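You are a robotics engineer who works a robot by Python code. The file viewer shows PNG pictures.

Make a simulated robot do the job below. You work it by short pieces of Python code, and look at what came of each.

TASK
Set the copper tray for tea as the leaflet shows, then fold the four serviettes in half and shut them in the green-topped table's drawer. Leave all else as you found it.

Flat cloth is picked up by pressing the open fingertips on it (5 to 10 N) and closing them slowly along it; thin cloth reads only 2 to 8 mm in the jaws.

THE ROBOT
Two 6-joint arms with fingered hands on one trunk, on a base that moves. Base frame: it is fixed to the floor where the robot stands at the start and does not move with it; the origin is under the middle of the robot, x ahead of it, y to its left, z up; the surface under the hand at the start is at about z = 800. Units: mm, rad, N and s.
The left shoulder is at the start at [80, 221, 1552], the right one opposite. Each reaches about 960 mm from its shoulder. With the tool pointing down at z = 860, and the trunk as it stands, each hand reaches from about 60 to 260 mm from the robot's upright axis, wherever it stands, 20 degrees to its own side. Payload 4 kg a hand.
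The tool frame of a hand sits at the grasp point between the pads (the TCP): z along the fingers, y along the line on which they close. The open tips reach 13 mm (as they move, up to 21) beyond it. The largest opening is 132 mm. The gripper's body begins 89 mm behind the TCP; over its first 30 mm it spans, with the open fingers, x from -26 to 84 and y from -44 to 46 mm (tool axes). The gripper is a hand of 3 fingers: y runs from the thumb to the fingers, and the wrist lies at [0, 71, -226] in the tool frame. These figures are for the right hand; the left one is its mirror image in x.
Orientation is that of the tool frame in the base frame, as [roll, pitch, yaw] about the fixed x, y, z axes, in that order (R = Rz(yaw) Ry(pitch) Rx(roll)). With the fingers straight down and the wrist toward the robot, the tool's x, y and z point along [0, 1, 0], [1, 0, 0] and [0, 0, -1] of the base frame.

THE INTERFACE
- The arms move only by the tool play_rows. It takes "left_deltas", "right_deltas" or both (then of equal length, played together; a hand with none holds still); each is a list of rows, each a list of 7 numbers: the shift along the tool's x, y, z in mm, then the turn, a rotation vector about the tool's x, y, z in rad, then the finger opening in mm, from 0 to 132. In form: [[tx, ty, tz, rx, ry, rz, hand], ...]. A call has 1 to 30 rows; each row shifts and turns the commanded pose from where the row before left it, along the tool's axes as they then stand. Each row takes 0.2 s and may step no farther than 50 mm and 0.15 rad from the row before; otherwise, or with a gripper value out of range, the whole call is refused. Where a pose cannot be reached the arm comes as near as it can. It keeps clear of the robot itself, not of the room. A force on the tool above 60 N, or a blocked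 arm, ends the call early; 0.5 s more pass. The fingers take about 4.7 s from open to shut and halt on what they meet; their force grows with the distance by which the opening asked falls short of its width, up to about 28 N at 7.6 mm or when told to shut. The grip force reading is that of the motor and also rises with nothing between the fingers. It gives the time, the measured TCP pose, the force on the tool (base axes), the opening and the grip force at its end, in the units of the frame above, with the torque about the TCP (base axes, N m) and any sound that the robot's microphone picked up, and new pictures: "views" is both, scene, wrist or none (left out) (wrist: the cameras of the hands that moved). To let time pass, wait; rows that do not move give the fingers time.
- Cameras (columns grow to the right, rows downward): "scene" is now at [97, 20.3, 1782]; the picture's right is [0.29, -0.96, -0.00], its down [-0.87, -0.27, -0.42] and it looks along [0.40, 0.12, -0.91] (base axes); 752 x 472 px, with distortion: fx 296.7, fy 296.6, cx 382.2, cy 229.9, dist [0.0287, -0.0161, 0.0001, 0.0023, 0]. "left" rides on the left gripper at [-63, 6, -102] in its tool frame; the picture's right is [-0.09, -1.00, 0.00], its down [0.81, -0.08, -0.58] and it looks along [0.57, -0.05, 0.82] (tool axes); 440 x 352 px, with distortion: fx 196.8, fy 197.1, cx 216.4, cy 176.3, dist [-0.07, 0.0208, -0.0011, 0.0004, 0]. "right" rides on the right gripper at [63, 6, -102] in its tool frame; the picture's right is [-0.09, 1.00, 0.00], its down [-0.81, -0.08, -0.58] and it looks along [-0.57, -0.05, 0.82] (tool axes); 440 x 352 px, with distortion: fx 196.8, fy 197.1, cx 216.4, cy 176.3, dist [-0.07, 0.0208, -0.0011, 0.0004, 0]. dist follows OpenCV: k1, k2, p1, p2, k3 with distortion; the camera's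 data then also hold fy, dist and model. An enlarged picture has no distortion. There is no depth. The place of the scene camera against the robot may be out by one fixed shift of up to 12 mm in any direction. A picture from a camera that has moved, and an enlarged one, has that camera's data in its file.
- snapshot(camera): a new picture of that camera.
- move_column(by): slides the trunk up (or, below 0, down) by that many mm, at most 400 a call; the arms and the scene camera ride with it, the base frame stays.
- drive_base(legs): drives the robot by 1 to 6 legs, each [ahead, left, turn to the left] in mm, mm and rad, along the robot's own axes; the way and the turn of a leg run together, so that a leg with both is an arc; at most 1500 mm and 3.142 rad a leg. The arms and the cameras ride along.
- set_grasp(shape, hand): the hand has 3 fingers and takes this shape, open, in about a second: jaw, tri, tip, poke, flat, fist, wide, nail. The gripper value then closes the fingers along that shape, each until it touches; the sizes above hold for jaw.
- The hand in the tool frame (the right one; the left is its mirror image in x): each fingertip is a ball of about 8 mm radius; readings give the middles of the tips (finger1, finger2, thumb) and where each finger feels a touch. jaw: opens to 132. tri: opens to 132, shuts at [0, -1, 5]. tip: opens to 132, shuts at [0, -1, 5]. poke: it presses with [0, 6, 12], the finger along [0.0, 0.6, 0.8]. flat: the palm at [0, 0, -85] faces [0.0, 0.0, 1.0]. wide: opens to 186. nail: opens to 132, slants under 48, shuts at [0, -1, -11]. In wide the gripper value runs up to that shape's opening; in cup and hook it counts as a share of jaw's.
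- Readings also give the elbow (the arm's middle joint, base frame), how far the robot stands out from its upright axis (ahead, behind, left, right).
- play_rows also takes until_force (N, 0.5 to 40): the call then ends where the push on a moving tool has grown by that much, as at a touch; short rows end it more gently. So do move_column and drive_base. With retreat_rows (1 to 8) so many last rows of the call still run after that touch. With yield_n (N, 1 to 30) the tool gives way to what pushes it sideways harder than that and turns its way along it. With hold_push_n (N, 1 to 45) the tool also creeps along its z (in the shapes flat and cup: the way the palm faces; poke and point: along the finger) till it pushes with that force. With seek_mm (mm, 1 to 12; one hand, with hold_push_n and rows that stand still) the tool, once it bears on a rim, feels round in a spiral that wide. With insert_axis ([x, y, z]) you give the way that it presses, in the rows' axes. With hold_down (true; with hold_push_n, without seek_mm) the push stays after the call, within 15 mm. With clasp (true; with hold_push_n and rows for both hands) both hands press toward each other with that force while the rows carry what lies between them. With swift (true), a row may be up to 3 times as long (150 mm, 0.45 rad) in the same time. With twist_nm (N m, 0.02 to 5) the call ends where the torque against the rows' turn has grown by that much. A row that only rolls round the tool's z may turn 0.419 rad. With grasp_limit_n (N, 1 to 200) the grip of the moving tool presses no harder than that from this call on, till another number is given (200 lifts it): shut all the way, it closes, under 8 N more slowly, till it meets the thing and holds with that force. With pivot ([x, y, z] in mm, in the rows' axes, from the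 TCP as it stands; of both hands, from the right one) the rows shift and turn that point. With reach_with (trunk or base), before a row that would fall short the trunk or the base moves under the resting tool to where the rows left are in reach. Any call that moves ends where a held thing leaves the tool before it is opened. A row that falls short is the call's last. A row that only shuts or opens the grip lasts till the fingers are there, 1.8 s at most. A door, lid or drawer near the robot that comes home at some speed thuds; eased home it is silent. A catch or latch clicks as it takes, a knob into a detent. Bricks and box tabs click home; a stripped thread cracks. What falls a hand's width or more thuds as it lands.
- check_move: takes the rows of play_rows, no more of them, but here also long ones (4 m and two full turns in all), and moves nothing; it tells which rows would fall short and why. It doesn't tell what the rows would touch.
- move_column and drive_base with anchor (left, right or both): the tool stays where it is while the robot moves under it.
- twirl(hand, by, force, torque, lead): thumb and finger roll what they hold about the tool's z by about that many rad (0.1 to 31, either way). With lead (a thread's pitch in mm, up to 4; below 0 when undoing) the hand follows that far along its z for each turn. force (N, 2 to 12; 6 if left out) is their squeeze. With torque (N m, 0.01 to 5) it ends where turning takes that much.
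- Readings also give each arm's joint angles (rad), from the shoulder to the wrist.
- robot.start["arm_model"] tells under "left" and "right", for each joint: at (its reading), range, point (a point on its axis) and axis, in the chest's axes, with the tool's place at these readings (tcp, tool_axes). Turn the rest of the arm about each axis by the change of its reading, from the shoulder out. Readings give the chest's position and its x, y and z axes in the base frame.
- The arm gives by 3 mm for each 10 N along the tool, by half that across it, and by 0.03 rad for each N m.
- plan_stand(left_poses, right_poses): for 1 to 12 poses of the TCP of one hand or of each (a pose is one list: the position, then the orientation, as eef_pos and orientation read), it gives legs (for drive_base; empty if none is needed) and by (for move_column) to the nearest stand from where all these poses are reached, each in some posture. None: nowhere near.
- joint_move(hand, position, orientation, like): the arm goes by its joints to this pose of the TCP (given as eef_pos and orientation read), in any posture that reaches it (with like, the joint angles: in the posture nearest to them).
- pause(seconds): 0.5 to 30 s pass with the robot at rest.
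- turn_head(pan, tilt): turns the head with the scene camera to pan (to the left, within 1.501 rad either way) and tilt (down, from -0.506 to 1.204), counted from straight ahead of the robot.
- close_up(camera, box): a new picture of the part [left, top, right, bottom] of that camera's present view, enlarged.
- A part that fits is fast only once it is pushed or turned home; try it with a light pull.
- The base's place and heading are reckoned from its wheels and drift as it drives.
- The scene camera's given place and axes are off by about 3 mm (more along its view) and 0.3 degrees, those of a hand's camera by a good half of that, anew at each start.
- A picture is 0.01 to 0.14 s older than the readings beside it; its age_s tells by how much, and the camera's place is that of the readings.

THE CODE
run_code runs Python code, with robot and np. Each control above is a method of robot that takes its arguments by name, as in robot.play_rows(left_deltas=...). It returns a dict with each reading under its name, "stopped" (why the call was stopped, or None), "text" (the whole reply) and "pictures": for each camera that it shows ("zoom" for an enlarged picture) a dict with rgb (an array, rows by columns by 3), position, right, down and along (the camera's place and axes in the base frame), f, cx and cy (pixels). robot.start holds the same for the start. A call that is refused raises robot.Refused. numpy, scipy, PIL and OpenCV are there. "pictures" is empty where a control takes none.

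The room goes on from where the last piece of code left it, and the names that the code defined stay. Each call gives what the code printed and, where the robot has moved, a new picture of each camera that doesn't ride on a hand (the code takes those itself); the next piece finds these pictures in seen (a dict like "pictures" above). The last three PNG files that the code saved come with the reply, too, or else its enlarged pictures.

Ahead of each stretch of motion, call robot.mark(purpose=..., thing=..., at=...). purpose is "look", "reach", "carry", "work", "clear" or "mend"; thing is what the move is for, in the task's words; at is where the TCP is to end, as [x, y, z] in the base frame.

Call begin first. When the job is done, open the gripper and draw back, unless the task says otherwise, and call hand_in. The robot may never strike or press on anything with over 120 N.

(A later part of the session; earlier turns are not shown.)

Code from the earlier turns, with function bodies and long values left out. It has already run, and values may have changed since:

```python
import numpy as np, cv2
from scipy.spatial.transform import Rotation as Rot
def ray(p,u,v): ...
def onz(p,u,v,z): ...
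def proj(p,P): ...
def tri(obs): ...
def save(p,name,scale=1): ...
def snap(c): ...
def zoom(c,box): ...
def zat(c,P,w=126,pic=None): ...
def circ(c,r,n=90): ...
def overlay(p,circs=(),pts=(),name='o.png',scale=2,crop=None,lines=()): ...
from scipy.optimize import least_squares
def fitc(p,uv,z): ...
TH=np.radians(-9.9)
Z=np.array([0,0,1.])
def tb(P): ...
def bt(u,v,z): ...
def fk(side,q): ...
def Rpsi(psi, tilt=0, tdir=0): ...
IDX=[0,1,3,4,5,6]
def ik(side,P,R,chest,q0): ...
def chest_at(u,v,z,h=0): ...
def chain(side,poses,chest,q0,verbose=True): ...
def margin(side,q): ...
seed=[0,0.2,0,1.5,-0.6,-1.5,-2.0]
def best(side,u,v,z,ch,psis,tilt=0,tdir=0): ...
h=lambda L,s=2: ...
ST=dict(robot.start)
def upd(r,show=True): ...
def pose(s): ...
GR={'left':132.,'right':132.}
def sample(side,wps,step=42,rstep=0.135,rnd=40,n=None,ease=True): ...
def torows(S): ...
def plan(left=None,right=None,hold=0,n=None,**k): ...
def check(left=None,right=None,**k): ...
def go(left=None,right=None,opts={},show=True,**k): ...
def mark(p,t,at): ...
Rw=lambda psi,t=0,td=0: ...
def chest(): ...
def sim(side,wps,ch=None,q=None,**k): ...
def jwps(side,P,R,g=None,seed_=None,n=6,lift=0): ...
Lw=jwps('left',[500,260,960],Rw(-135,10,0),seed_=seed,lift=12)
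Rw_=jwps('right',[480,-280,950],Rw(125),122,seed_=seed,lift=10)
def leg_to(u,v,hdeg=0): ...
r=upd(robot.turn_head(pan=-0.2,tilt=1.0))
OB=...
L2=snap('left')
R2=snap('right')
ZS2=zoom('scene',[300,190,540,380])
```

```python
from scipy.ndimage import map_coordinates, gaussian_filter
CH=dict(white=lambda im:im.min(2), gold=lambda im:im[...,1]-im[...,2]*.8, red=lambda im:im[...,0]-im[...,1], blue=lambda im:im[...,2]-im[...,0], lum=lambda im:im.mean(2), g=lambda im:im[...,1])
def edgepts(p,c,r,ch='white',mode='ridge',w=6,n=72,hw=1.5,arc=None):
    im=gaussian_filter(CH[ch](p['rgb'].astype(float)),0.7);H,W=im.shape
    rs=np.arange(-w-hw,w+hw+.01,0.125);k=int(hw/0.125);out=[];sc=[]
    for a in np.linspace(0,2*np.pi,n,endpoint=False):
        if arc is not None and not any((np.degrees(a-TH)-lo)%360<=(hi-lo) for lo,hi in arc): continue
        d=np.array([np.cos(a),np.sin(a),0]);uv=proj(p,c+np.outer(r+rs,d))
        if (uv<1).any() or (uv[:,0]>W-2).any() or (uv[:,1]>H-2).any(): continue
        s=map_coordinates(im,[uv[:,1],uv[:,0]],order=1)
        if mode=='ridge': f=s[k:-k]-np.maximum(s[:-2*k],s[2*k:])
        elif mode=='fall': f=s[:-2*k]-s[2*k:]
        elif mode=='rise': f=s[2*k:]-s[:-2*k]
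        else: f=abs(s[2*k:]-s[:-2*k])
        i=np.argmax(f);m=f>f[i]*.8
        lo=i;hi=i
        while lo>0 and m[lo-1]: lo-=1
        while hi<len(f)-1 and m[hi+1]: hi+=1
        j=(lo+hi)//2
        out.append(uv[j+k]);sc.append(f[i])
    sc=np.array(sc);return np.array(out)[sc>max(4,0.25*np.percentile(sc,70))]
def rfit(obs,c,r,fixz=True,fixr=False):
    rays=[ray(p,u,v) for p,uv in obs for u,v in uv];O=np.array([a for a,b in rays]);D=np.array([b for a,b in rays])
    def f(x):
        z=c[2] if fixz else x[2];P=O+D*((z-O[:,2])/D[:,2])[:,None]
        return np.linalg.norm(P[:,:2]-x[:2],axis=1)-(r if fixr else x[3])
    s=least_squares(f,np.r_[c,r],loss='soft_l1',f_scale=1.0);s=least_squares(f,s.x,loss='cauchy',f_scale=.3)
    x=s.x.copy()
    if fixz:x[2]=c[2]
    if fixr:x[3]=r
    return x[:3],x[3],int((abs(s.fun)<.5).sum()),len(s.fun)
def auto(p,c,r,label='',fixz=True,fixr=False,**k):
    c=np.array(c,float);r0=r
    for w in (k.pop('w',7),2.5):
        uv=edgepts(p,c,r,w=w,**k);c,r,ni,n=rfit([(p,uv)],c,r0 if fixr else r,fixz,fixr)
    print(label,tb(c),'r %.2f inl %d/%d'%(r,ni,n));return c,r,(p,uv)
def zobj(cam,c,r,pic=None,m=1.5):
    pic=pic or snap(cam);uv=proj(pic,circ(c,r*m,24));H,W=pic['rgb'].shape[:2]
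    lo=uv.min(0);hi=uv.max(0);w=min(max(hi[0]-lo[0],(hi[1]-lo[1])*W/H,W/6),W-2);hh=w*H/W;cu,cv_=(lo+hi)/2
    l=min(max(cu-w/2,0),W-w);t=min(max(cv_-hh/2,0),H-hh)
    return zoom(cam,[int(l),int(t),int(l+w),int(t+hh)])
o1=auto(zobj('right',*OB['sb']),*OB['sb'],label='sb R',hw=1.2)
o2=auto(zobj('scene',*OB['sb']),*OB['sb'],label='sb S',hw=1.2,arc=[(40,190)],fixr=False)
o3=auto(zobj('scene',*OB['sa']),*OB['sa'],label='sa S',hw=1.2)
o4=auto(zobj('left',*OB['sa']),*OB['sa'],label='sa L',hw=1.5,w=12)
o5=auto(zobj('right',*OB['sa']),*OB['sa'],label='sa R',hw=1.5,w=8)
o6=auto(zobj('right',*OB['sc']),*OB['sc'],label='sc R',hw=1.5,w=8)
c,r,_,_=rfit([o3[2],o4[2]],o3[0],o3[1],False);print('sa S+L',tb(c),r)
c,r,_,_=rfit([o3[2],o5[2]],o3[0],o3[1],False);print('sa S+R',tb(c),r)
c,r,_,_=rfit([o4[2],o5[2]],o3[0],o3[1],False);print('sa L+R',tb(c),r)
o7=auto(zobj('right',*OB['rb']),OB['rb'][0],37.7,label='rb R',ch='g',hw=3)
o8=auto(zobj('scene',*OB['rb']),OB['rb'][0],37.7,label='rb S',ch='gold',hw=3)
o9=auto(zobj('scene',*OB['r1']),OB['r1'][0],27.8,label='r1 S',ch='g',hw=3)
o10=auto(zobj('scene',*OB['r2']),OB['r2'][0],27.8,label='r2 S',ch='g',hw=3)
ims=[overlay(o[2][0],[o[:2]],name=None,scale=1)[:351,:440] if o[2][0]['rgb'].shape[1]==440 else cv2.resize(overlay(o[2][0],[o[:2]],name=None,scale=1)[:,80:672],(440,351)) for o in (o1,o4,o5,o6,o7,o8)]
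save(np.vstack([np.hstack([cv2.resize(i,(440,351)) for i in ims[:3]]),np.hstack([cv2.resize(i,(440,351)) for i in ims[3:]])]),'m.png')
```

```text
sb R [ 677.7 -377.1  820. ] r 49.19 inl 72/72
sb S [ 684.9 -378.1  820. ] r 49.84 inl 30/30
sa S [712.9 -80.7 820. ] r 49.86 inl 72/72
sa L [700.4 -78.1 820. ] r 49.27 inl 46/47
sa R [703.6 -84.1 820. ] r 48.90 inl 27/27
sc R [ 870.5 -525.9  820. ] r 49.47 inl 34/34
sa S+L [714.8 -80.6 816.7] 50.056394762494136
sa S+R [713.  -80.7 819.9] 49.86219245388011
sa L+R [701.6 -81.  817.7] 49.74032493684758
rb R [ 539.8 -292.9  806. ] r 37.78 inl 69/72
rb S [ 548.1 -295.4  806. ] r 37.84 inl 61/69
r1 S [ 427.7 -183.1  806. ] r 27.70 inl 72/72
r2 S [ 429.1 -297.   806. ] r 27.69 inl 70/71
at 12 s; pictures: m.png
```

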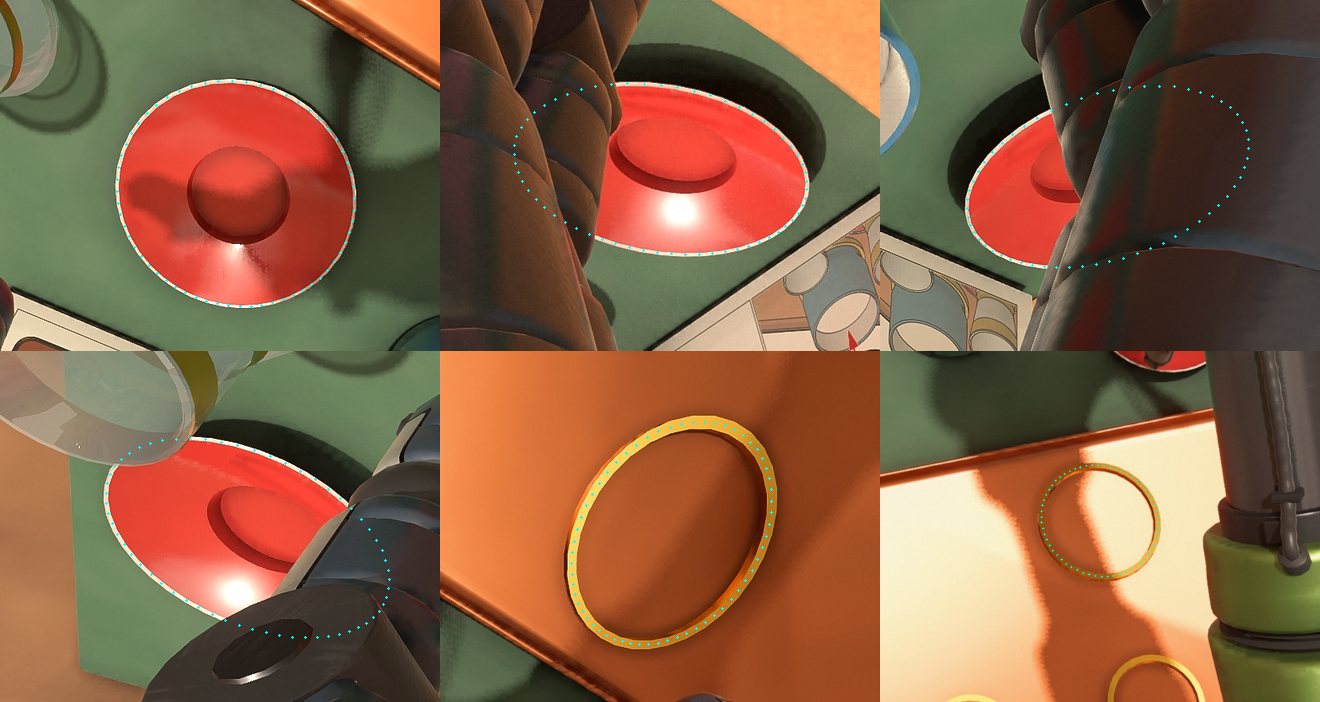

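```python
c,r,_=auto(o1[2][0],bt(679,-377,816.5),50,label='sb',hw=1.2)
OB['sb']=(c,50)
P=np.r_[c[:2],824.5]
mark('reach','saucer',P)
go(right=[(P+Z*55,Rpsi(125),118),(P,None,116)],step=36)
print(ST['right_fingertips'])
save(snap('right'),'r.png',2)
```

```text
sb [ 679.2 -376.8  816.5] r 49.94 inl 72/72
t 13.4 stopped: None
  left [654.7 170.  961.1] psi -134.6 tilt 10.0 w 131.9 gf 0.2 F [-0.8, 0.7, -0.1]
  right [ 679.1 -376.4  824.2] psi 125.0 tilt 0.2 w 115.9 gf 0.0 F [0.1, -0.4, -0.1]
[[11.6, 66.8, 5.0], [-11.7, 66.3, 5.0], [-0.1, -67.0, 4.2]]
at 13 s; pictures: scene, r.png
```

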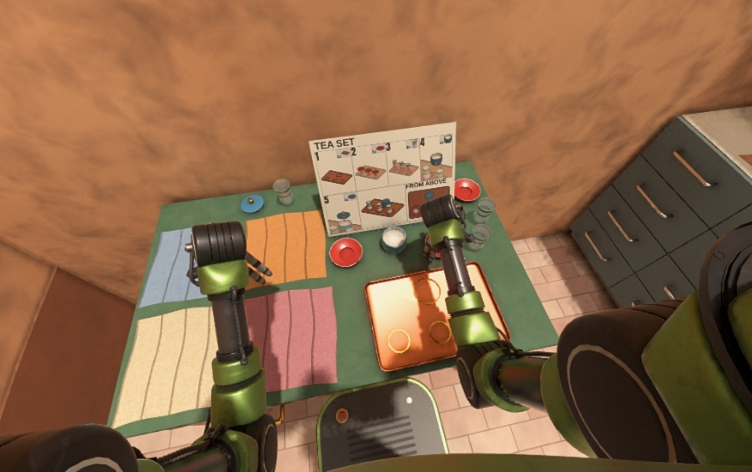

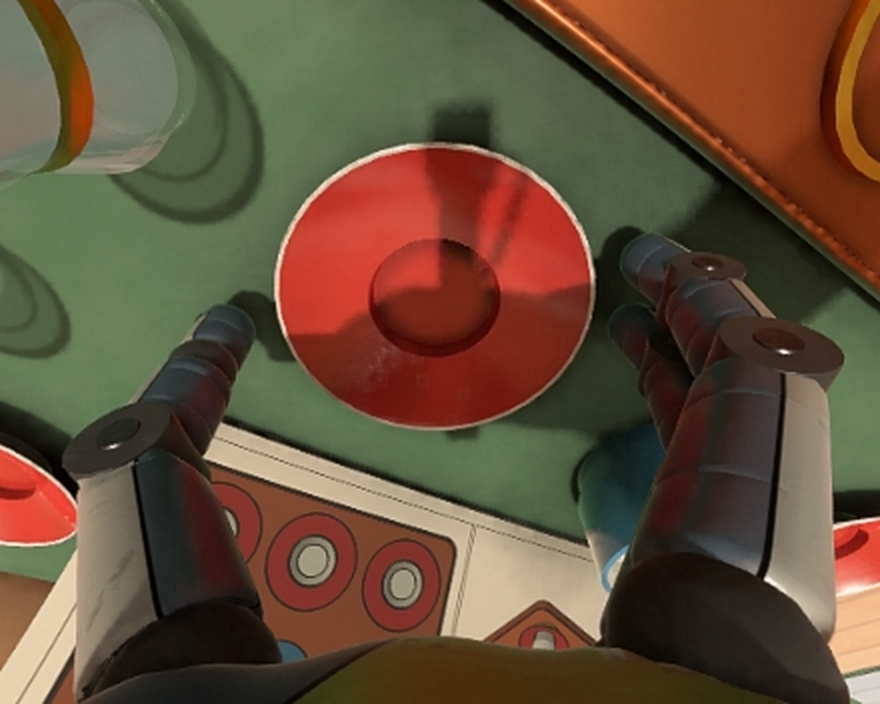

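```python
o=auto(zobj('right',*OB['sb'],m=1.2),*OB['sb'],label='sb',hw=1.0)
c,r,ni,n=rfit([o[2],o1[2]],o[0],50,False);print(tb(c),r,ni,n)
def intool(side,P): p,R=pose(side);return R.T@(np.array(P)-p)
print('in tool',intool('right',c))
P=np.r_[c[:2],c[2]+2.0]
go(right=[(P,Rpsi(125),110)])
def grip(side,w,limit=None,n=1,**o):
    if limit: o['grasp_limit_n']=limit
    r=robot.play_rows(**{side+'_deltas':[[0,0,0,0,0,0,w]]*n},**o);GR[side]=w;upd(r);print(r[side+'_fingertips']);return r
r=grip('right',85,limit=10,n=2)
print(r['text'])
save(snap('right'),'r.png',2)
```

```text
sb [ 679.5 -375.9  816.5] r 50.74 inl 64/64
[ 677.6 -377.1  820.2] 49.10739761010147 136 136
in tool [1.6 0.3 4. ]
t 14.1 stopped: None
  left [654.8 170.  961.2] psi -134.6 tilt 10.0 w 131.9 gf 0.0 F [-0.5, 0.8, -0.2]
  right [ 677.8 -377.1  822.4] psi 125.0 tilt 0.2 w 111.5 gf 0.0 F [-0.1, -0.5, 0.1]
t 15.3 stopped: None
  left [654.8 170.  961.1] psi -134.6 tilt 10.0 w 131.9 gf 0.1 F [-0.3, 0.7, -0.2]
  right [ 677.8 -377.1  822.2] psi 125.0 tilt 0.2 w 91.5 gf 10.1 F [0.0, -0.4, 0.2]
  | right_touch: [[9.9, 47.6, 1.7], [-10.4, 49.6, 1.7], [0.3, -48.3, 2.2]]
[[12.7, 53.2, 6.1], [-11.7, 54.4, 5.4], [0.0, -53.7, 4.3]]
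t: 15.3
left_eef_pos: [674.3, 54.9, 961.1]
left_orientation: [-3.019, -0.125, -0.967]
left_force: [-0.3, 0.7, -0.2]
left_mean force: [-0.52, 0.83, -0.26]
left_wrist_torque: [-0.12, -0.06, -0.02]
left_width: 131.9
left_grip_force: 0.1
left_shape: jaw
left_fingertips: [[-11.1, 73.8, 4.8], [11.9, 73.8, 5.3], [0.1, -75.5, 3.6]]
left_joint angles: [-0.033, -0.038, 0.0, 2.204, -0.492, -1.48, -2.412]
left_elbow: [278.0, 84.0, 1015.0]
right_eef_pos: [602.9, -488.0, 822.2]
right_orientation: [-3.138, 0.002, -2.704]
right_force: [0.0, -0.4, 0.2]
right_mean force: [-0.02, -0.39, 0.12]
right_wrist_torque: [0.07, 0.0, 0.02]
right_width: 91.5
right_grip_force: 10.1
right_shape: jaw
right_fingertips: [[12.7, 53.2, 6.1], [-11.7, 54.4, 5.4], [0.0, -53.7, 4.3]]
right_touch: [[9.9, 47.6, 1.7], [-10.4, 49.6, 1.7], [0.3, -48.3, 2.2]]
right_joint angles: [0.021, 0.045, 0.0, 1.723, -0.564, -1.342, -2.192]
right_elbow: [234.0, -357.0, 1019.0]
right joints allow a turn about the tool's z of: [1.047, -0.698]
trunk travel left (down, up): [-643.0, 197.0]
robot x, y, heading: [144.1, -115.5, -0.169]
stands out: [570.0, 290.0, 330.0, 360.0]
chest position: [141.5, -116.1, 1391.3]
chest axes: [[0.9852, -0.1712, -0.0019], [0.1712, 0.9852, 0.0001], [0.0019, -0.0004, 1.0]]
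head pan, tilt: [-0.199, 1.002]
at 15 s; pictures: scene, r.png
```

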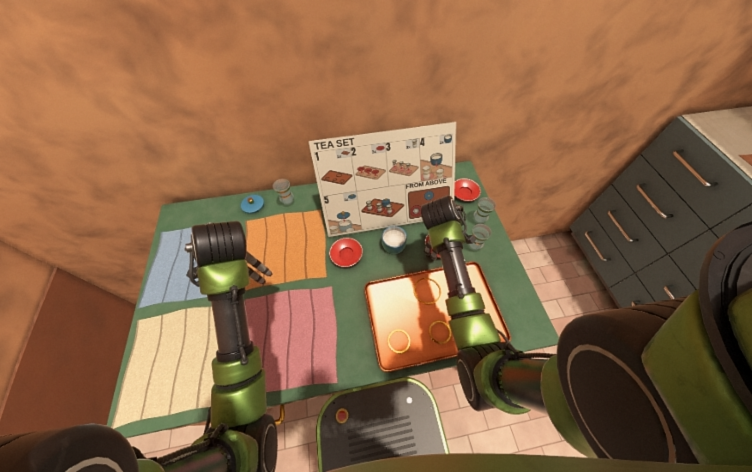

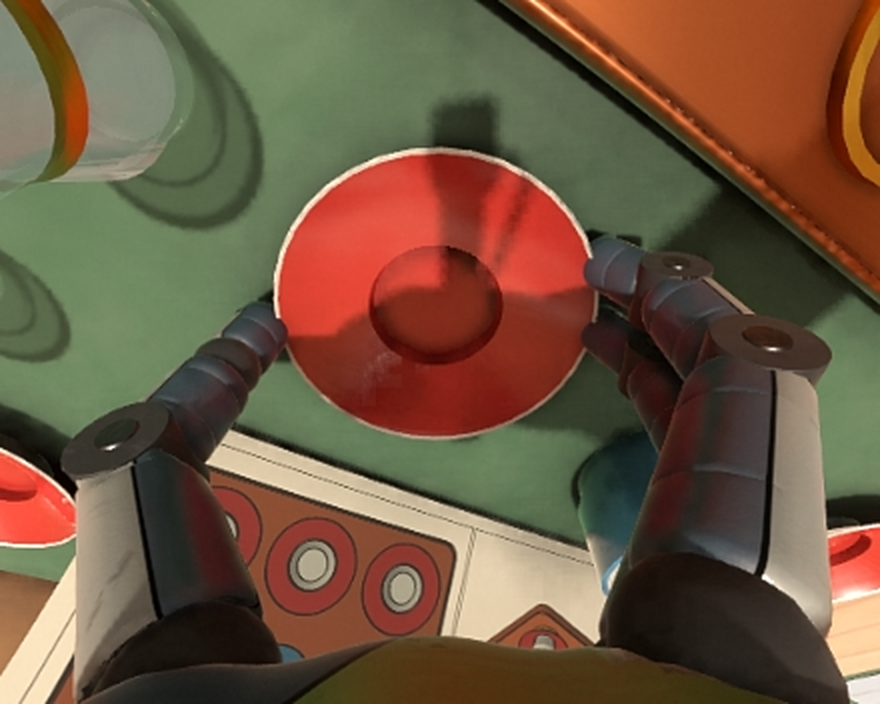

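```python
OB['r1']=(bt(419.7,-181,806),27.8);OB['r2']=(bt(421.1,-295,806),27.8);OB['r3']=(bt(422.4,-408.7,806),27.8);OB['rb']=(bt(539.8,-292.9,806),37.8)
P0=pose('right')[0]
w=[(P0+Z*50,),(bt(480,-402,880),)]
sim('right',w+[(bt(422,-409,850),),(bt(422,-409,823),)])
mark('carry','saucer',bt(422.4,-408.7,824))
go(right=w,step=36)
R3=snap('right');overlay(R3,[OB[k] for k in ('r1','r2','r3','rb')],name='r.png',scale=3)
print(ST['right_touch'])
```

```text
right worst err 0.0 min margin 0.22 [ 0.27 -0.64  2.26 -0.48 -1.1  -2.34] elbow [  49. -261. 1068.] wrist [ 381. -351. 1048.]
t 17.5 stopped: None
  left [655.1 170.  961.1] psi -134.6 tilt 10.0 w 131.9 gf 0.0 F [-0.5, 0.9, -0.1]
  right [ 480.6 -402.4  880. ] psi 125.0 tilt 0.3 w 91.1 gf 10.0 F [0.6, -0.5, -0.8]
  | right_touch: [[9.6, 47.2, 1.2], [-10.4, 50.2, 2.3], [-0.1, -48.3, 3.2]]
[[9.6, 47.2, 1.2], [-10.4, 50.2, 2.3], [-0.1, -48.3, 3.2]]
at 18 s; pictures: scene, r.png
```

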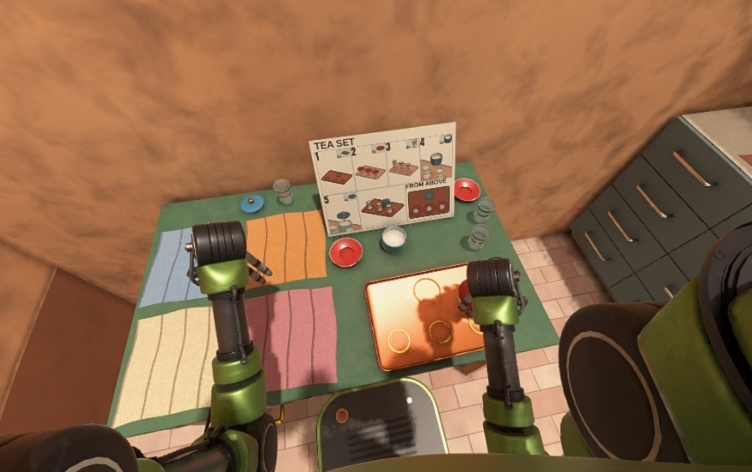

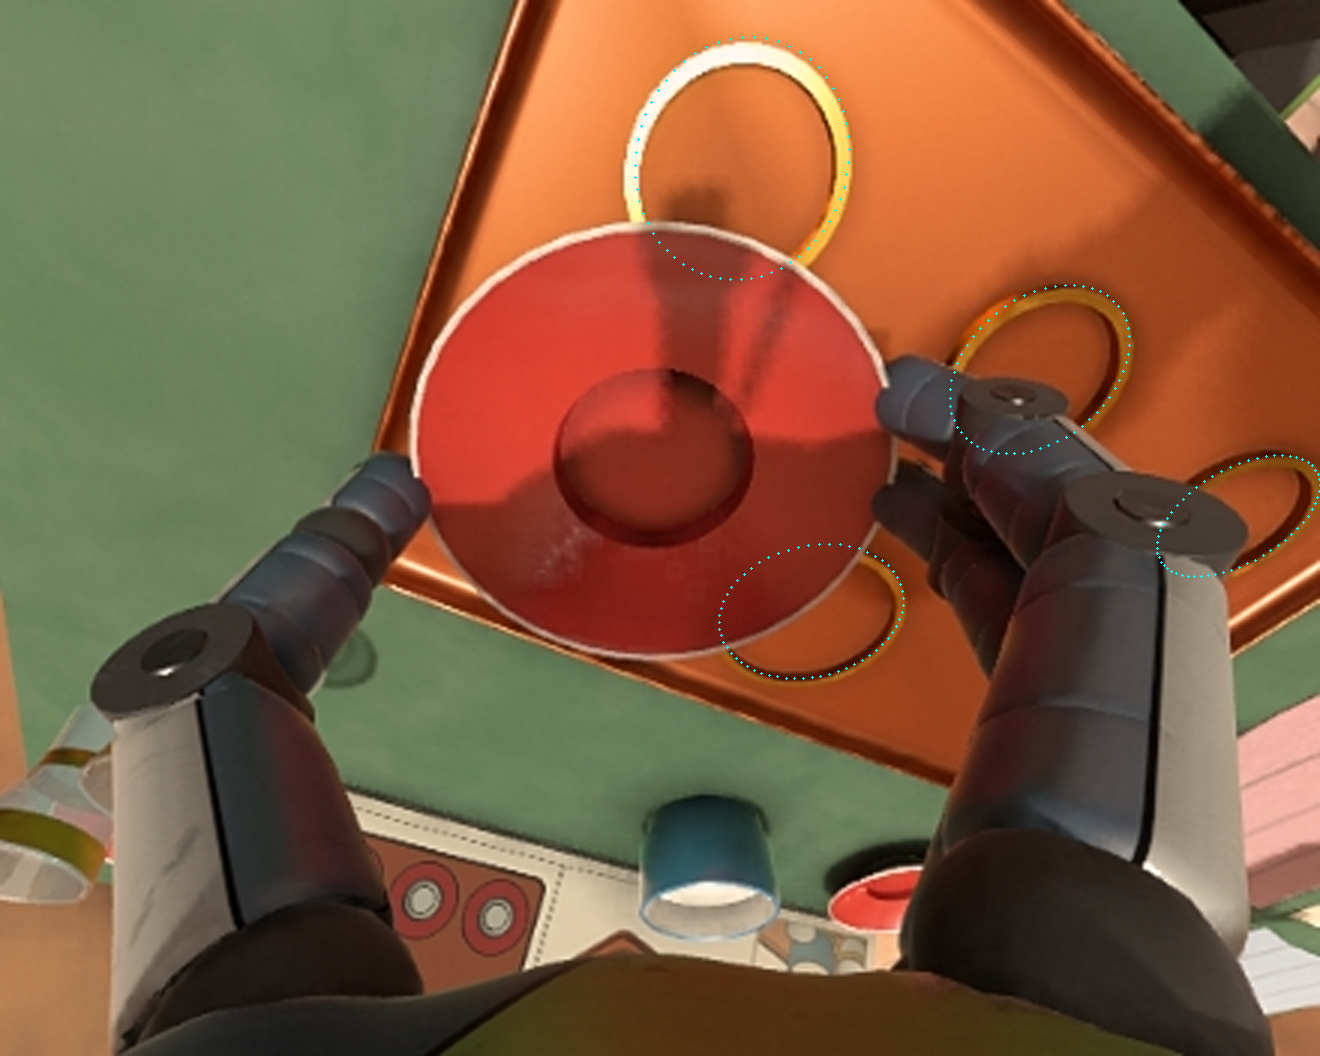

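```python
def pfit(obs,c,r):
    rays=[ray(p,u,v) for p,uv in obs for u,v in uv];O=np.array([a for a,b in rays]);D=np.array([b for a,b in rays])
    def f(x):
        n=np.array([x[3],x[4],1.]);t=((x[:3]-O)@n)/(D@n);P=O+D*t[:,None]
        return np.linalg.norm(P-x[:3],axis=1)-r
    s=least_squares(f,np.r_[c,0,0],loss='cauchy',f_scale=.3,x_scale=[1,1,1,.02,.02])
    return s.x[:3],np.degrees(tb([s.x[3],s.x[4],0])[:2]),int((abs(s.fun)<.4).sum()),len(s.fun)
def held(side,c_tool,r,**k):
    p,R=pose(side);c=p+R@np.array(c_tool,float)
    o=auto(zobj(side,c,r,m=1.2),c,r,label='held',**k)
    c2,tl,ni,n=pfit([o[2]],o[0],r);print('held 3d',tb(c2),'lean',tl,ni,n,'in tool',intool(side,c2),'offset',tb(c2-p))
    return c2-p,o
off,oh=held('right',[0,0,2],49.1,hw=1.0,w=5)
a=auto(zobj('right',*OB['r3']),*OB['r3'],label='r3',ch='g',hw=3,w=5)
b=auto(zobj('right',*OB['r2']),*OB['r2'],label='r2',ch='g',hw=3,w=5)
d=auto(zobj('right',*OB['rb']),*OB['rb'],label='rb',ch='g',hw=3,w=5,arc=[(20,180)])
print(rfit([d[2],o7[2]],d[0],37.8,False))
def mont(os_,name='m.png'):
    ims=[cv2.resize(overlay(o[2][0],[o[:2]],name=None,scale=1),(440,351)) for o in os_];save(np.hstack(ims),name)
mont([oh,a,b])
```

```text
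held [ 480.9 -401.5  878. ] r 50.06 inl 51/63
held 3d [ 479.9 -402.2  878.8] lean [-1.6 -1.1] 62 63 in tool [0.5 0.6 1.2] offset [-0.7  0.2 -1.2]
r3 [ 425.4 -407.9  806. ] r 27.71 inl 49/52
r2 [ 423.4 -292.6  806. ] r 27.80 inl 36/44
rb [ 543.6 -290.3  806. ] r 38.08 inl 32/32
(array([ 481.8, -383.6,  811.2]), np.float64(37.0572926270711), 89, 104)
at 18 s; pictures: m.png
```

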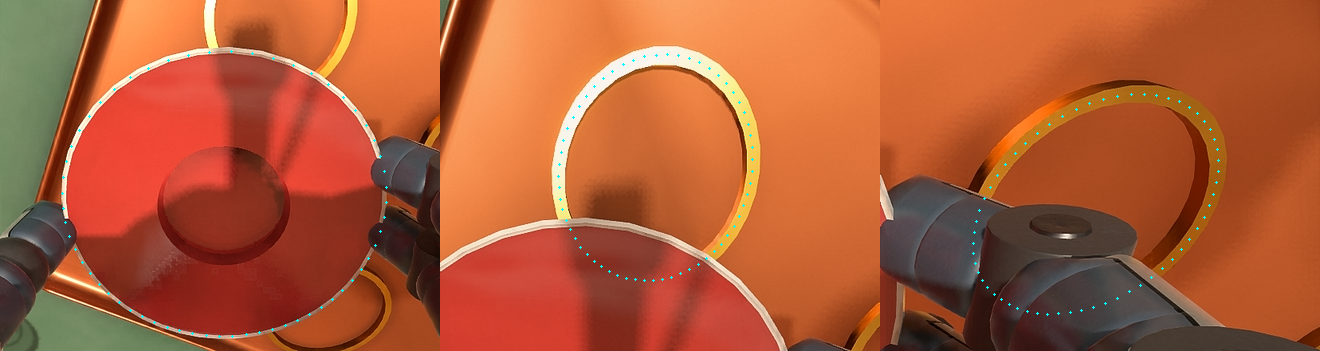

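```python
OB['r3']=(bt(425.3,-408.3,808),27.6);OB['r2']=(bt(423.6,-294.3,808),27.6);OB['r1']=(bt(422.1,-180.5,808),27.6);OB['rb']=(bt(541.5,-292.8,808),37.6)
T=bt(425.7,-408.4,0)
go(right=[(T+Z*858,Rpsi(125)),(T+Z*836,)],step=34,rnd=20)
def lower(side,z,f=4,step=3,xy=None,**o):
    P,R=pose(side);Q=np.r_[P[:2] if xy is None else xy[:2],z]
    return go(**{side:[(Q,)]},step=step,ease=False,opts=dict(until_force=f,**o))
r=lower('right',820,xy=T)
print(ST['right_touch'],ST['right_wrist_torque'])
save(snap('right'),'r.png',2)
```

```text
t 18.5 stopped: None
  left [654.8 170.  961.1] psi -134.6 tilt 10.0 w 131.9 gf 0.2 F [-0.6, 0.6, 0.0]
  right [ 450.1 -406.3  867.5] psi 125.0 tilt 0.2 w 91.1 gf 9.8 F [0.3, -0.7, -0.5]
  | right_touch: [[9.7, 48.0, 1.6], [-10.1, 49.8, 2.4], [-0.2, -48.0, 2.9]]
  | right hand out of reach, approached as far as the arm can: row 2 (row 2: the arm would meet the robot's body; short by 8.0 mm and 0.0 rad)
t 22.3 stopped: None
  left [654.7 170.  961.1] psi -134.6 tilt 10.0 w 131.9 gf 0.1 F [-0.6, 0.5, -0.1]
  right [ 448.9 -405.9  866.8] psi 125.0 tilt 0.2 w 91.1 gf 9.9 F [0.3, -0.3, -0.5]
  | right_touch: [[11.5, 47.8, 2.3], [-9.9, 50.1, 2.3], [0.1, -47.9, 3.2]]
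[[11.5, 47.8, 2.3], [-9.9, 50.1, 2.3], [0.1, -47.9, 3.2]] [0.07, 0.04, -0.01]
at 22 s; pictures: scene, r.png
```

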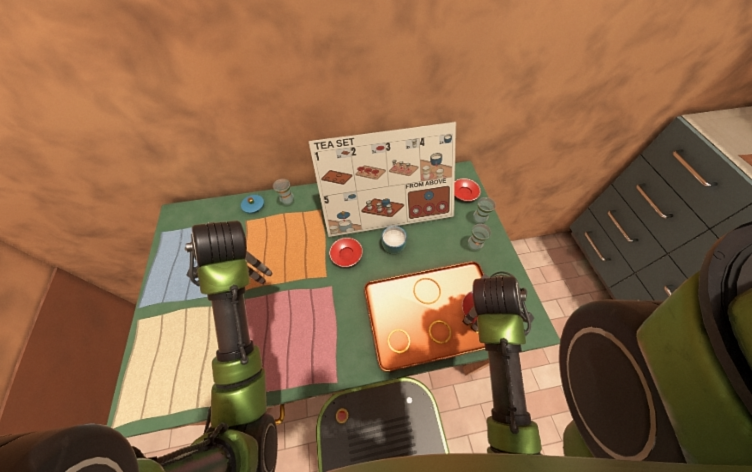

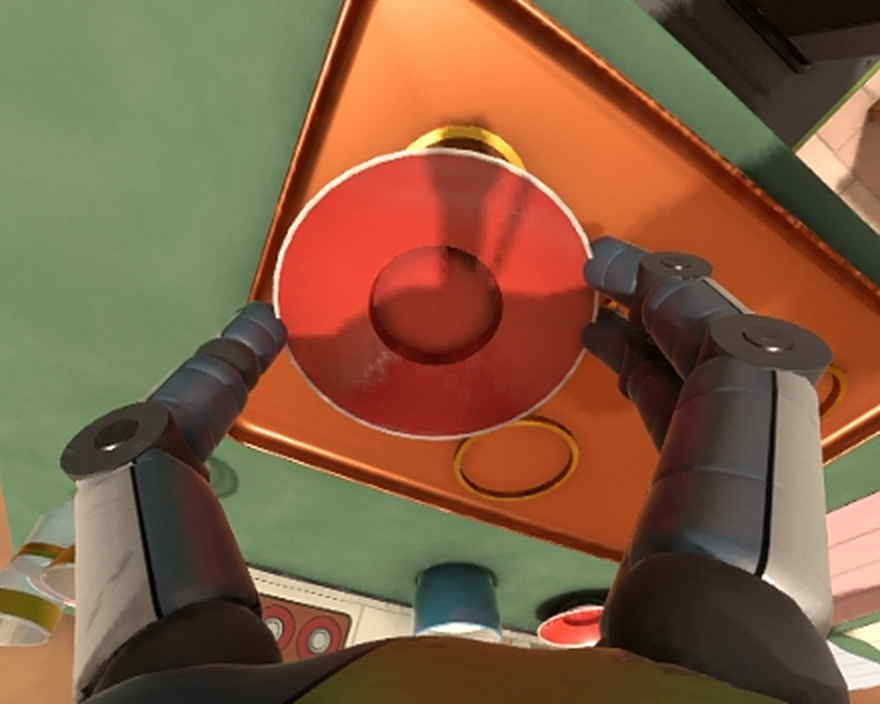

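```python
print(ST['right_elbow'],ST['right_joint angles'],ST['chest position'])
def ok(side,wps,**k):
    S=sample(side,wps,ease=False,**k);r=robot.check_move(**{side+'_deltas':torows(S)[:30]});return r['text'].split('\n')[0]
for ps in (90,105,115,125,140):
    print(ps,ok('right',[(T+Z*850,Rpsi(ps)),(T+Z*823,)]))
for n in ('r2','r1'):
  for ps in (110,125):
    c=OB[n][0];print(n,ps,ok('right',[(np.r_[c[:2],860],Rpsi(ps)),(np.r_[c[:2],823],)]))
for n in ('r3','r2'):
  for ps in (90,110,125):
    c=OB[n][0];print('glass',n,ps,ok('right',[(np.r_[c[:2],905],Rpsi(ps)),(np.r_[c[:2],875],)]))
```

```text
[24.0, -283.0, 1054.0] [0.215, -0.564, 0.0, 2.356, -0.476, -1.271, -2.374] [140.2, -115.8, 1391.3]
90 every row is in reach
105 every row is in reach
115 right hand would fall short: row 1, 2 (row 1: the arm would meet the robot's body; short by 21.0 mm and 0.122 rad; the last pose is in reach with the trunk moved by -100.0 mm; with reach_with the robot looks for a place from which the rows are in reach)
125 right hand would fall short: row 1, 2 (row 1: the arm would meet the robot's body; short by 27.0 mm and 0.0 rad; no clear posture reaches the last pose from here; it does with the base -71.0 mm ahead and 71.0 to the left; it does with the tool turned by [-0.244, -0.105, 0.0] rad about the base axes; with reach_with the robot looks for a place from which the rows are in reach)
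140 right hand would fall short: row 1, 2, 3 (row 1: the arm would meet the robot's body; short by 13.0 mm and 0.122 rad; no clear posture reaches the last pose from here; it does with the base -71.0 mm ahead and 71.0 to the left; it does with the tool turned by [-0.262, 0.017, 0.0] rad about the base axes; with reach_with the robot looks for a place from which the rows are in reach)
r2 110 every row is in reach
r2 125 every row is in reach
r1 110 right hand would fall short: row 6 (row 6: joint 5 at its end (1 is at the shoulder); short by 35.0 mm and 0.052 rad; the last pose is in reach with the trunk moved by 50.0 mm; with reach_with the robot looks for a place from which the rows are in reach)
r1 125 every row is in reach
glass r3 90 every row is in reach
glass r3 110 every row is in reach
glass r3 125 right hand would fall short: row 1, 2 (row 1: the arm would meet the robot's body; short by 36.0 mm and 0.0 rad; no clear posture reaches the last pose from here; it does with the base -71.0 mm ahead and 71.0 to the left; it does with the tool turned by [-0.244, -0.105, 0.0] rad about the base axes; with reach_with the robot looks for a place from which the rows are in reach)
glass r2 90 right hand would fall short: row 5 (row 5: joint 5 at its end (1 is at the shoulder); short by 14.0 mm and 0.07 rad; the last pose is in reach with the trunk moved by 50.0 mm; with reach_with the robot looks for a place from which the rows are in reach)
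glass r2 110 every row is in reach
glass r2 125 every row is in reach
at 22 s; pictures: scene
```

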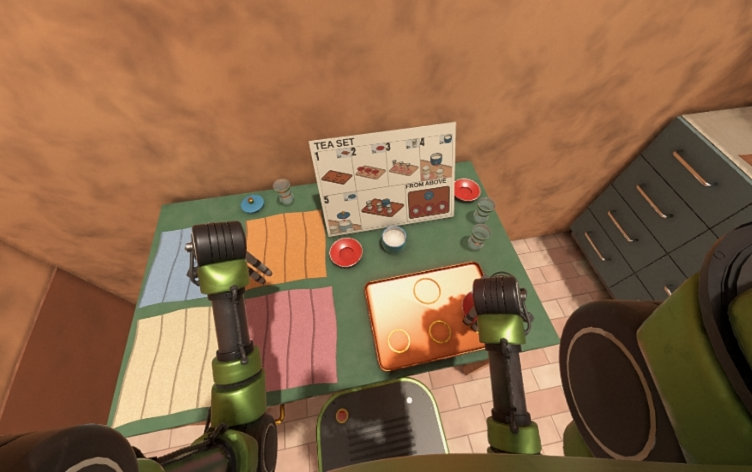

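```python
for ps in (108,110,112): print(ps,ok('right',[(bt(436,-407,858),Rpsi(ps)),(T+Z*845,),(T+Z*820,)]))
Rn=snap('right')
for z in (815,817):
    print(z,'R3 rim top',[tb(onz(R3,*h([x],3)[0],z)) for x in [(520,0),(450,220),(380,445)]],'inner foot',tb(onz(R3,*h([(480,225)],3)[0],803)))
    print(z,'near rim',[tb(onz(R3,*h([x],3)[0],z)) for x in [(1060,10),(1310,265)]])
zz=zoom('right',[110,0,230,96]);save(zz,'z.png',2)
print(ST['right_fingertips'])
```

```text
108 every row is in reach
110 every row is in reach
112 every row is in reach
815 R3 rim top [array([ 419.3, -470.8,  815. ]), array([ 469.3, -469.2,  815. ]), array([ 543.2, -467.4,  815. ])] inner foot [ 469.6 -463.9  803. ]
815 near rim [array([ 360.8, -366.3,  815. ]), array([ 360.6, -261.5,  815. ])]
817 R3 rim top [array([ 419.4, -470.4,  817. ]), array([ 468.7, -468.8,  817. ]), array([ 541.8, -467.1,  817. ])] inner foot [ 469.6 -463.9  803. ]
817 near rim [array([ 361.5, -367.1,  817. ]), array([ 361.4, -263.5,  817. ])]
[[12.7, 53.2, 6.1], [-11.7, 54.4, 5.4], [0.0, -53.7, 4.3]]
at 22 s; pictures: scene, z.png
```

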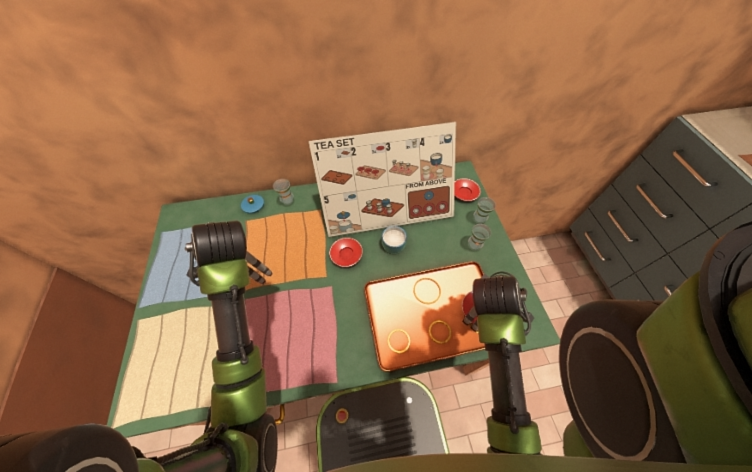

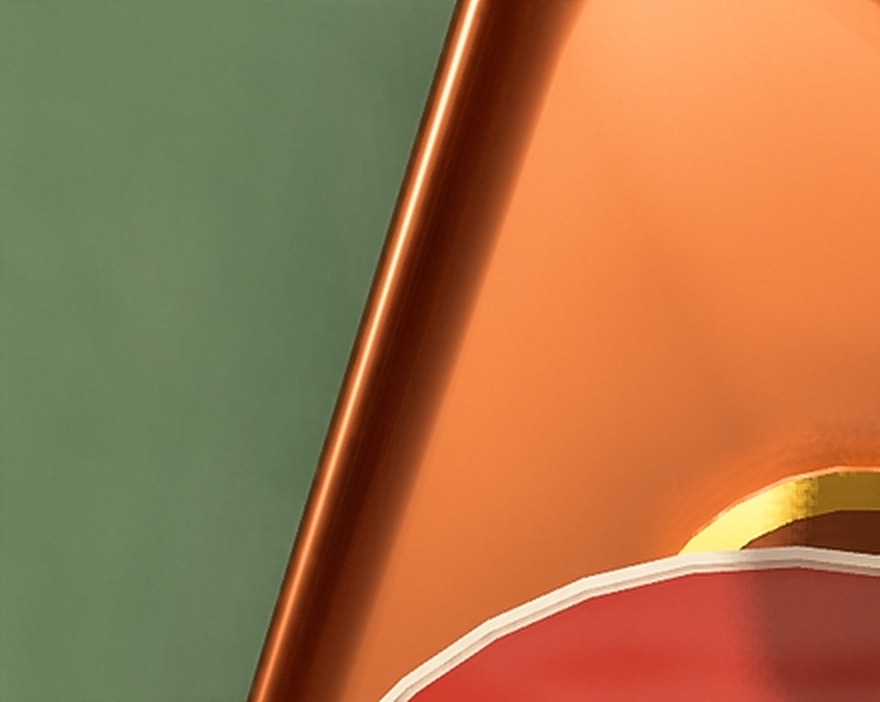

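```python
_go=go
def go(left=None,right=None,opts={},show=True,chk=True,**k):
    if chk:
        p=plan(left,right,**k);r=robot.check_move(**{a:b[:30] for a,b in p.items()})
        if 'fall short' in r['text']: raise RuntimeError(r['text'])
    r=_go(left,right,opts=opts,show=show,**k)
    if 'out of reach' in r['text']: raise RuntimeError(r['text'])
    return r
T=bt(425.7,-408.5,0)
go(right=[(bt(438,-407,858),Rpsi(112)),(T+Z*845,),(T+Z*834,)],step=30,rnd=10)
r=lower('right',820,xy=T)
print(ST['right_touch'],ST['right_wrist_torque'])
save(snap('right'),'r.png',2)
```

```text
t 23.6 stopped: None
  left [654.7 170.  961.2] psi -134.6 tilt 10.0 w 131.9 gf 0.1 F [-0.7, 0.7, -0.1]
  right [ 425.5 -408.2  833.6] psi 112.0 tilt 0.4 w 91.1 gf 10.3 F [-0.3, -0.6, -0.6]
  | right_touch: [[10.1, 47.6, 2.2], [-10.0, 50.4, 1.8], [0.2, -48.0, 3.4]]
t 25.0 stopped: stopped in row 4 (right hand): the force on the tool changed by as much as was asked; the commanded pose now lies on the row's line, as far along as the tool got
  left [654.7 169.9 961.1] psi -134.6 tilt 10.0 w 131.9 gf 0.0 F [-0.8, 0.7, -0.3]
  right [ 425.3 -409.   829. ] psi 112.1 tilt 0.3 w 90.4 gf 10.0 F [0.0, -0.7, -0.6]
  | right_touch: [[9.4, 47.7, 1.8], [-10.0, 50.5, 1.0], [1.2, -47.8, 3.2]]
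[[9.4, 47.7, 1.8], [-10.0, 50.5, 1.0], [1.2, -47.8, 3.2]] [0.08, 0.01, 0.01]
at 25 s; pictures: scene, r.png
```

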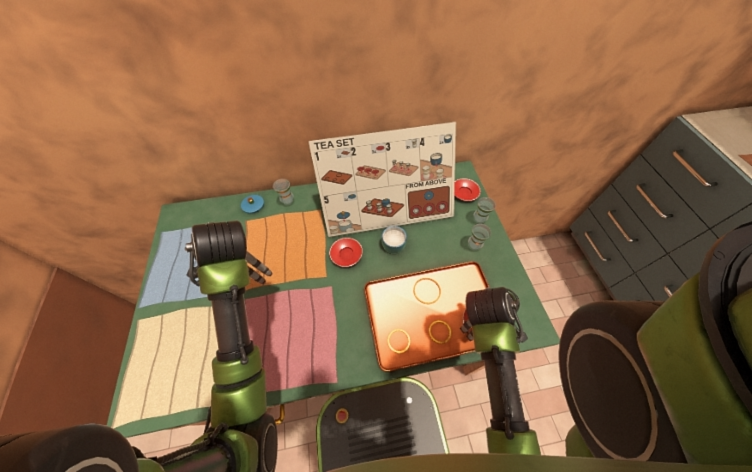

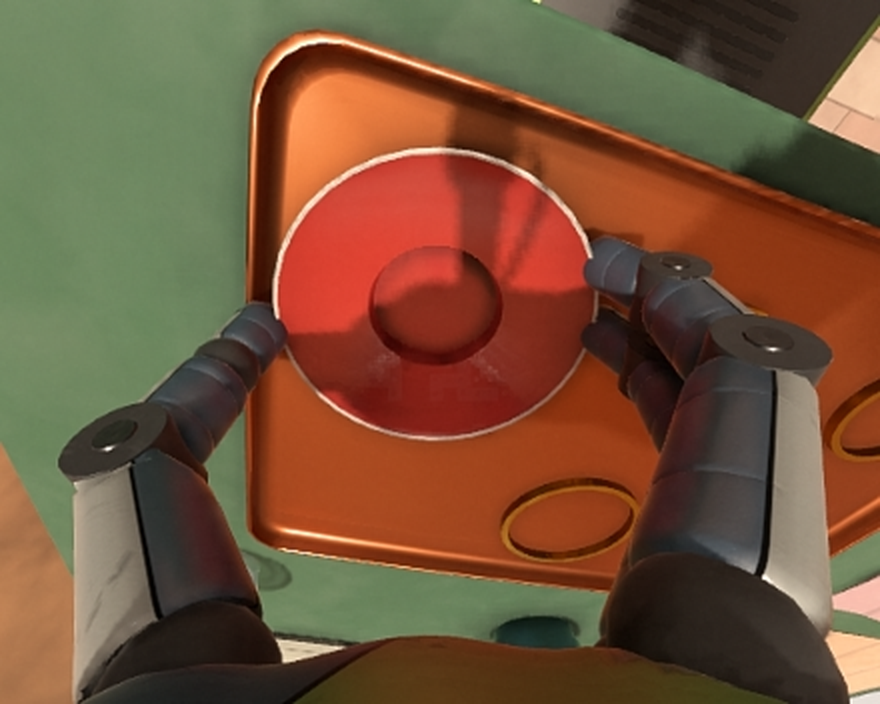

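```python
def press(side,f,n=5,g=None,**o):
    g=GR[side] if g is None else g
    r=robot.play_rows(**{side+'_deltas':[[0,0,0,0,0,0,g]]*n},hold_push_n=f,**o);GR[side]=g;upd(r);print('mean',r.get(side+'_mean force'),'tq',r[side+'_wrist_torque']);return r
r=press('right',3,5)
off,oh=held('right',[0,0,2],49.1,hw=1.0,w=5)
d=auto(zobj('right',*OB['rb']),*OB['rb'],label='rb',ch='g',hw=3,w=5)
c,rr,ni,n=rfit([d[2],o7[2]],d[0],37.8,False);print(tb(c),rr,ni,n)
save(zobj('scene',OB['r3'][0]+Z*15,60),'z.png',1.5)
```

```text
t 26.2 stopped: None
  left [654.5 170.3 961.2] psi -134.6 tilt 10.0 w 131.9 gf 0.1 F [-1.0, 0.7, -0.3]
  right [ 425.8 -409.   828.6] psi 112.1 tilt 0.2 w 90.4 gf 10.0 F [-0.3, -0.4, 3.4]
  | right_touch: [[9.8, 47.7, 1.9], [-10.2, 50.3, 1.3], [1.0, -52.3, 4.6]]
mean [-0.3, -0.25, 1.91] tq [-0.15, -0.03, 0.0]
held [ 426.2 -408.2  826.6] r 49.92 inl 64/66
held 3d [ 425.2 -408.6  827.3] lean [-1.6 -0.6] 66 66 in tool [0.4 0.6 1.3] offset [-0.6  0.4 -1.3]
rb [ 543.7 -290.8  808. ] r 37.78 inl 64/72
[ 540.4 -294.6  810.4] 37.09908065590698 93 144
at 26 s; pictures: scene, z.png
```

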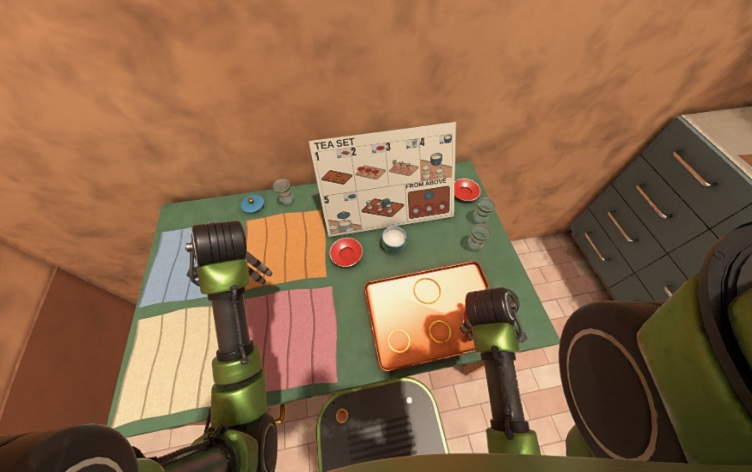

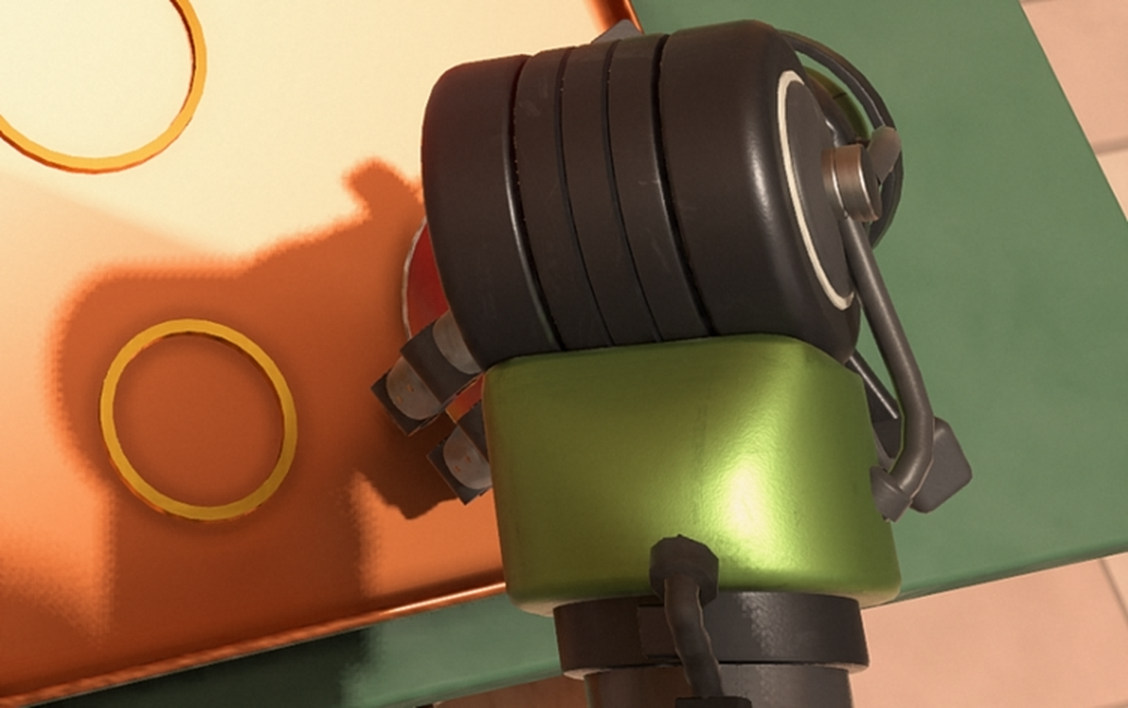

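```python
Rn2=snap('right')
z1=zoom('right',[90,125,170,189]);save(z1,'z.png',2)
# lines along rims: triangulate height from two views
def line_z(obsA,obsB):
    for z in (812,815,818,821,824):
        A=np.array([tb(onz(obsA[0],u,v,z)) for u,v in obsA[1]]);B=np.array([tb(onz(obsB[0],u,v,z)) for u,v in obsB[1]])
        print(z,A[:,:2].ravel(),'|',B[:,:2].ravel())
line_z((R2,h([(600,172),(800,290)],3)),(Rn2,h([(320,555),(560,585)],2)))
overlay(Rn2,name='r.png',scale=3)
print(ST['right_fingertips'],ST['right_touch'])
```

```text
812 [ 600.2 -410.7  597.3 -323.6] | [ 608.4 -425.8  601.9 -267.9]
815 [ 599.9 -410.6  597.1 -324.6] | [ 602.3 -425.8  595.9 -271.9]
818 [ 599.7 -410.5  596.9 -325.6] | [ 596.2 -425.9  590.  -275.8]
821 [ 599.4 -410.4  596.6 -326.5] | [ 590.1 -425.9  584.1 -279.8]
824 [ 599.2 -410.3  596.4 -327.5] | [ 584.1 -425.9  578.2 -283.8]
[[12.7, 53.2, 6.1], [-11.7, 54.4, 5.4], [-0.4, -54.8, 4.3]] [[9.8, 47.7, 1.9], [-10.2, 50.3, 1.3], [1.0, -52.3, 4.6]]
at 26 s; pictures: z.png, r.png
```

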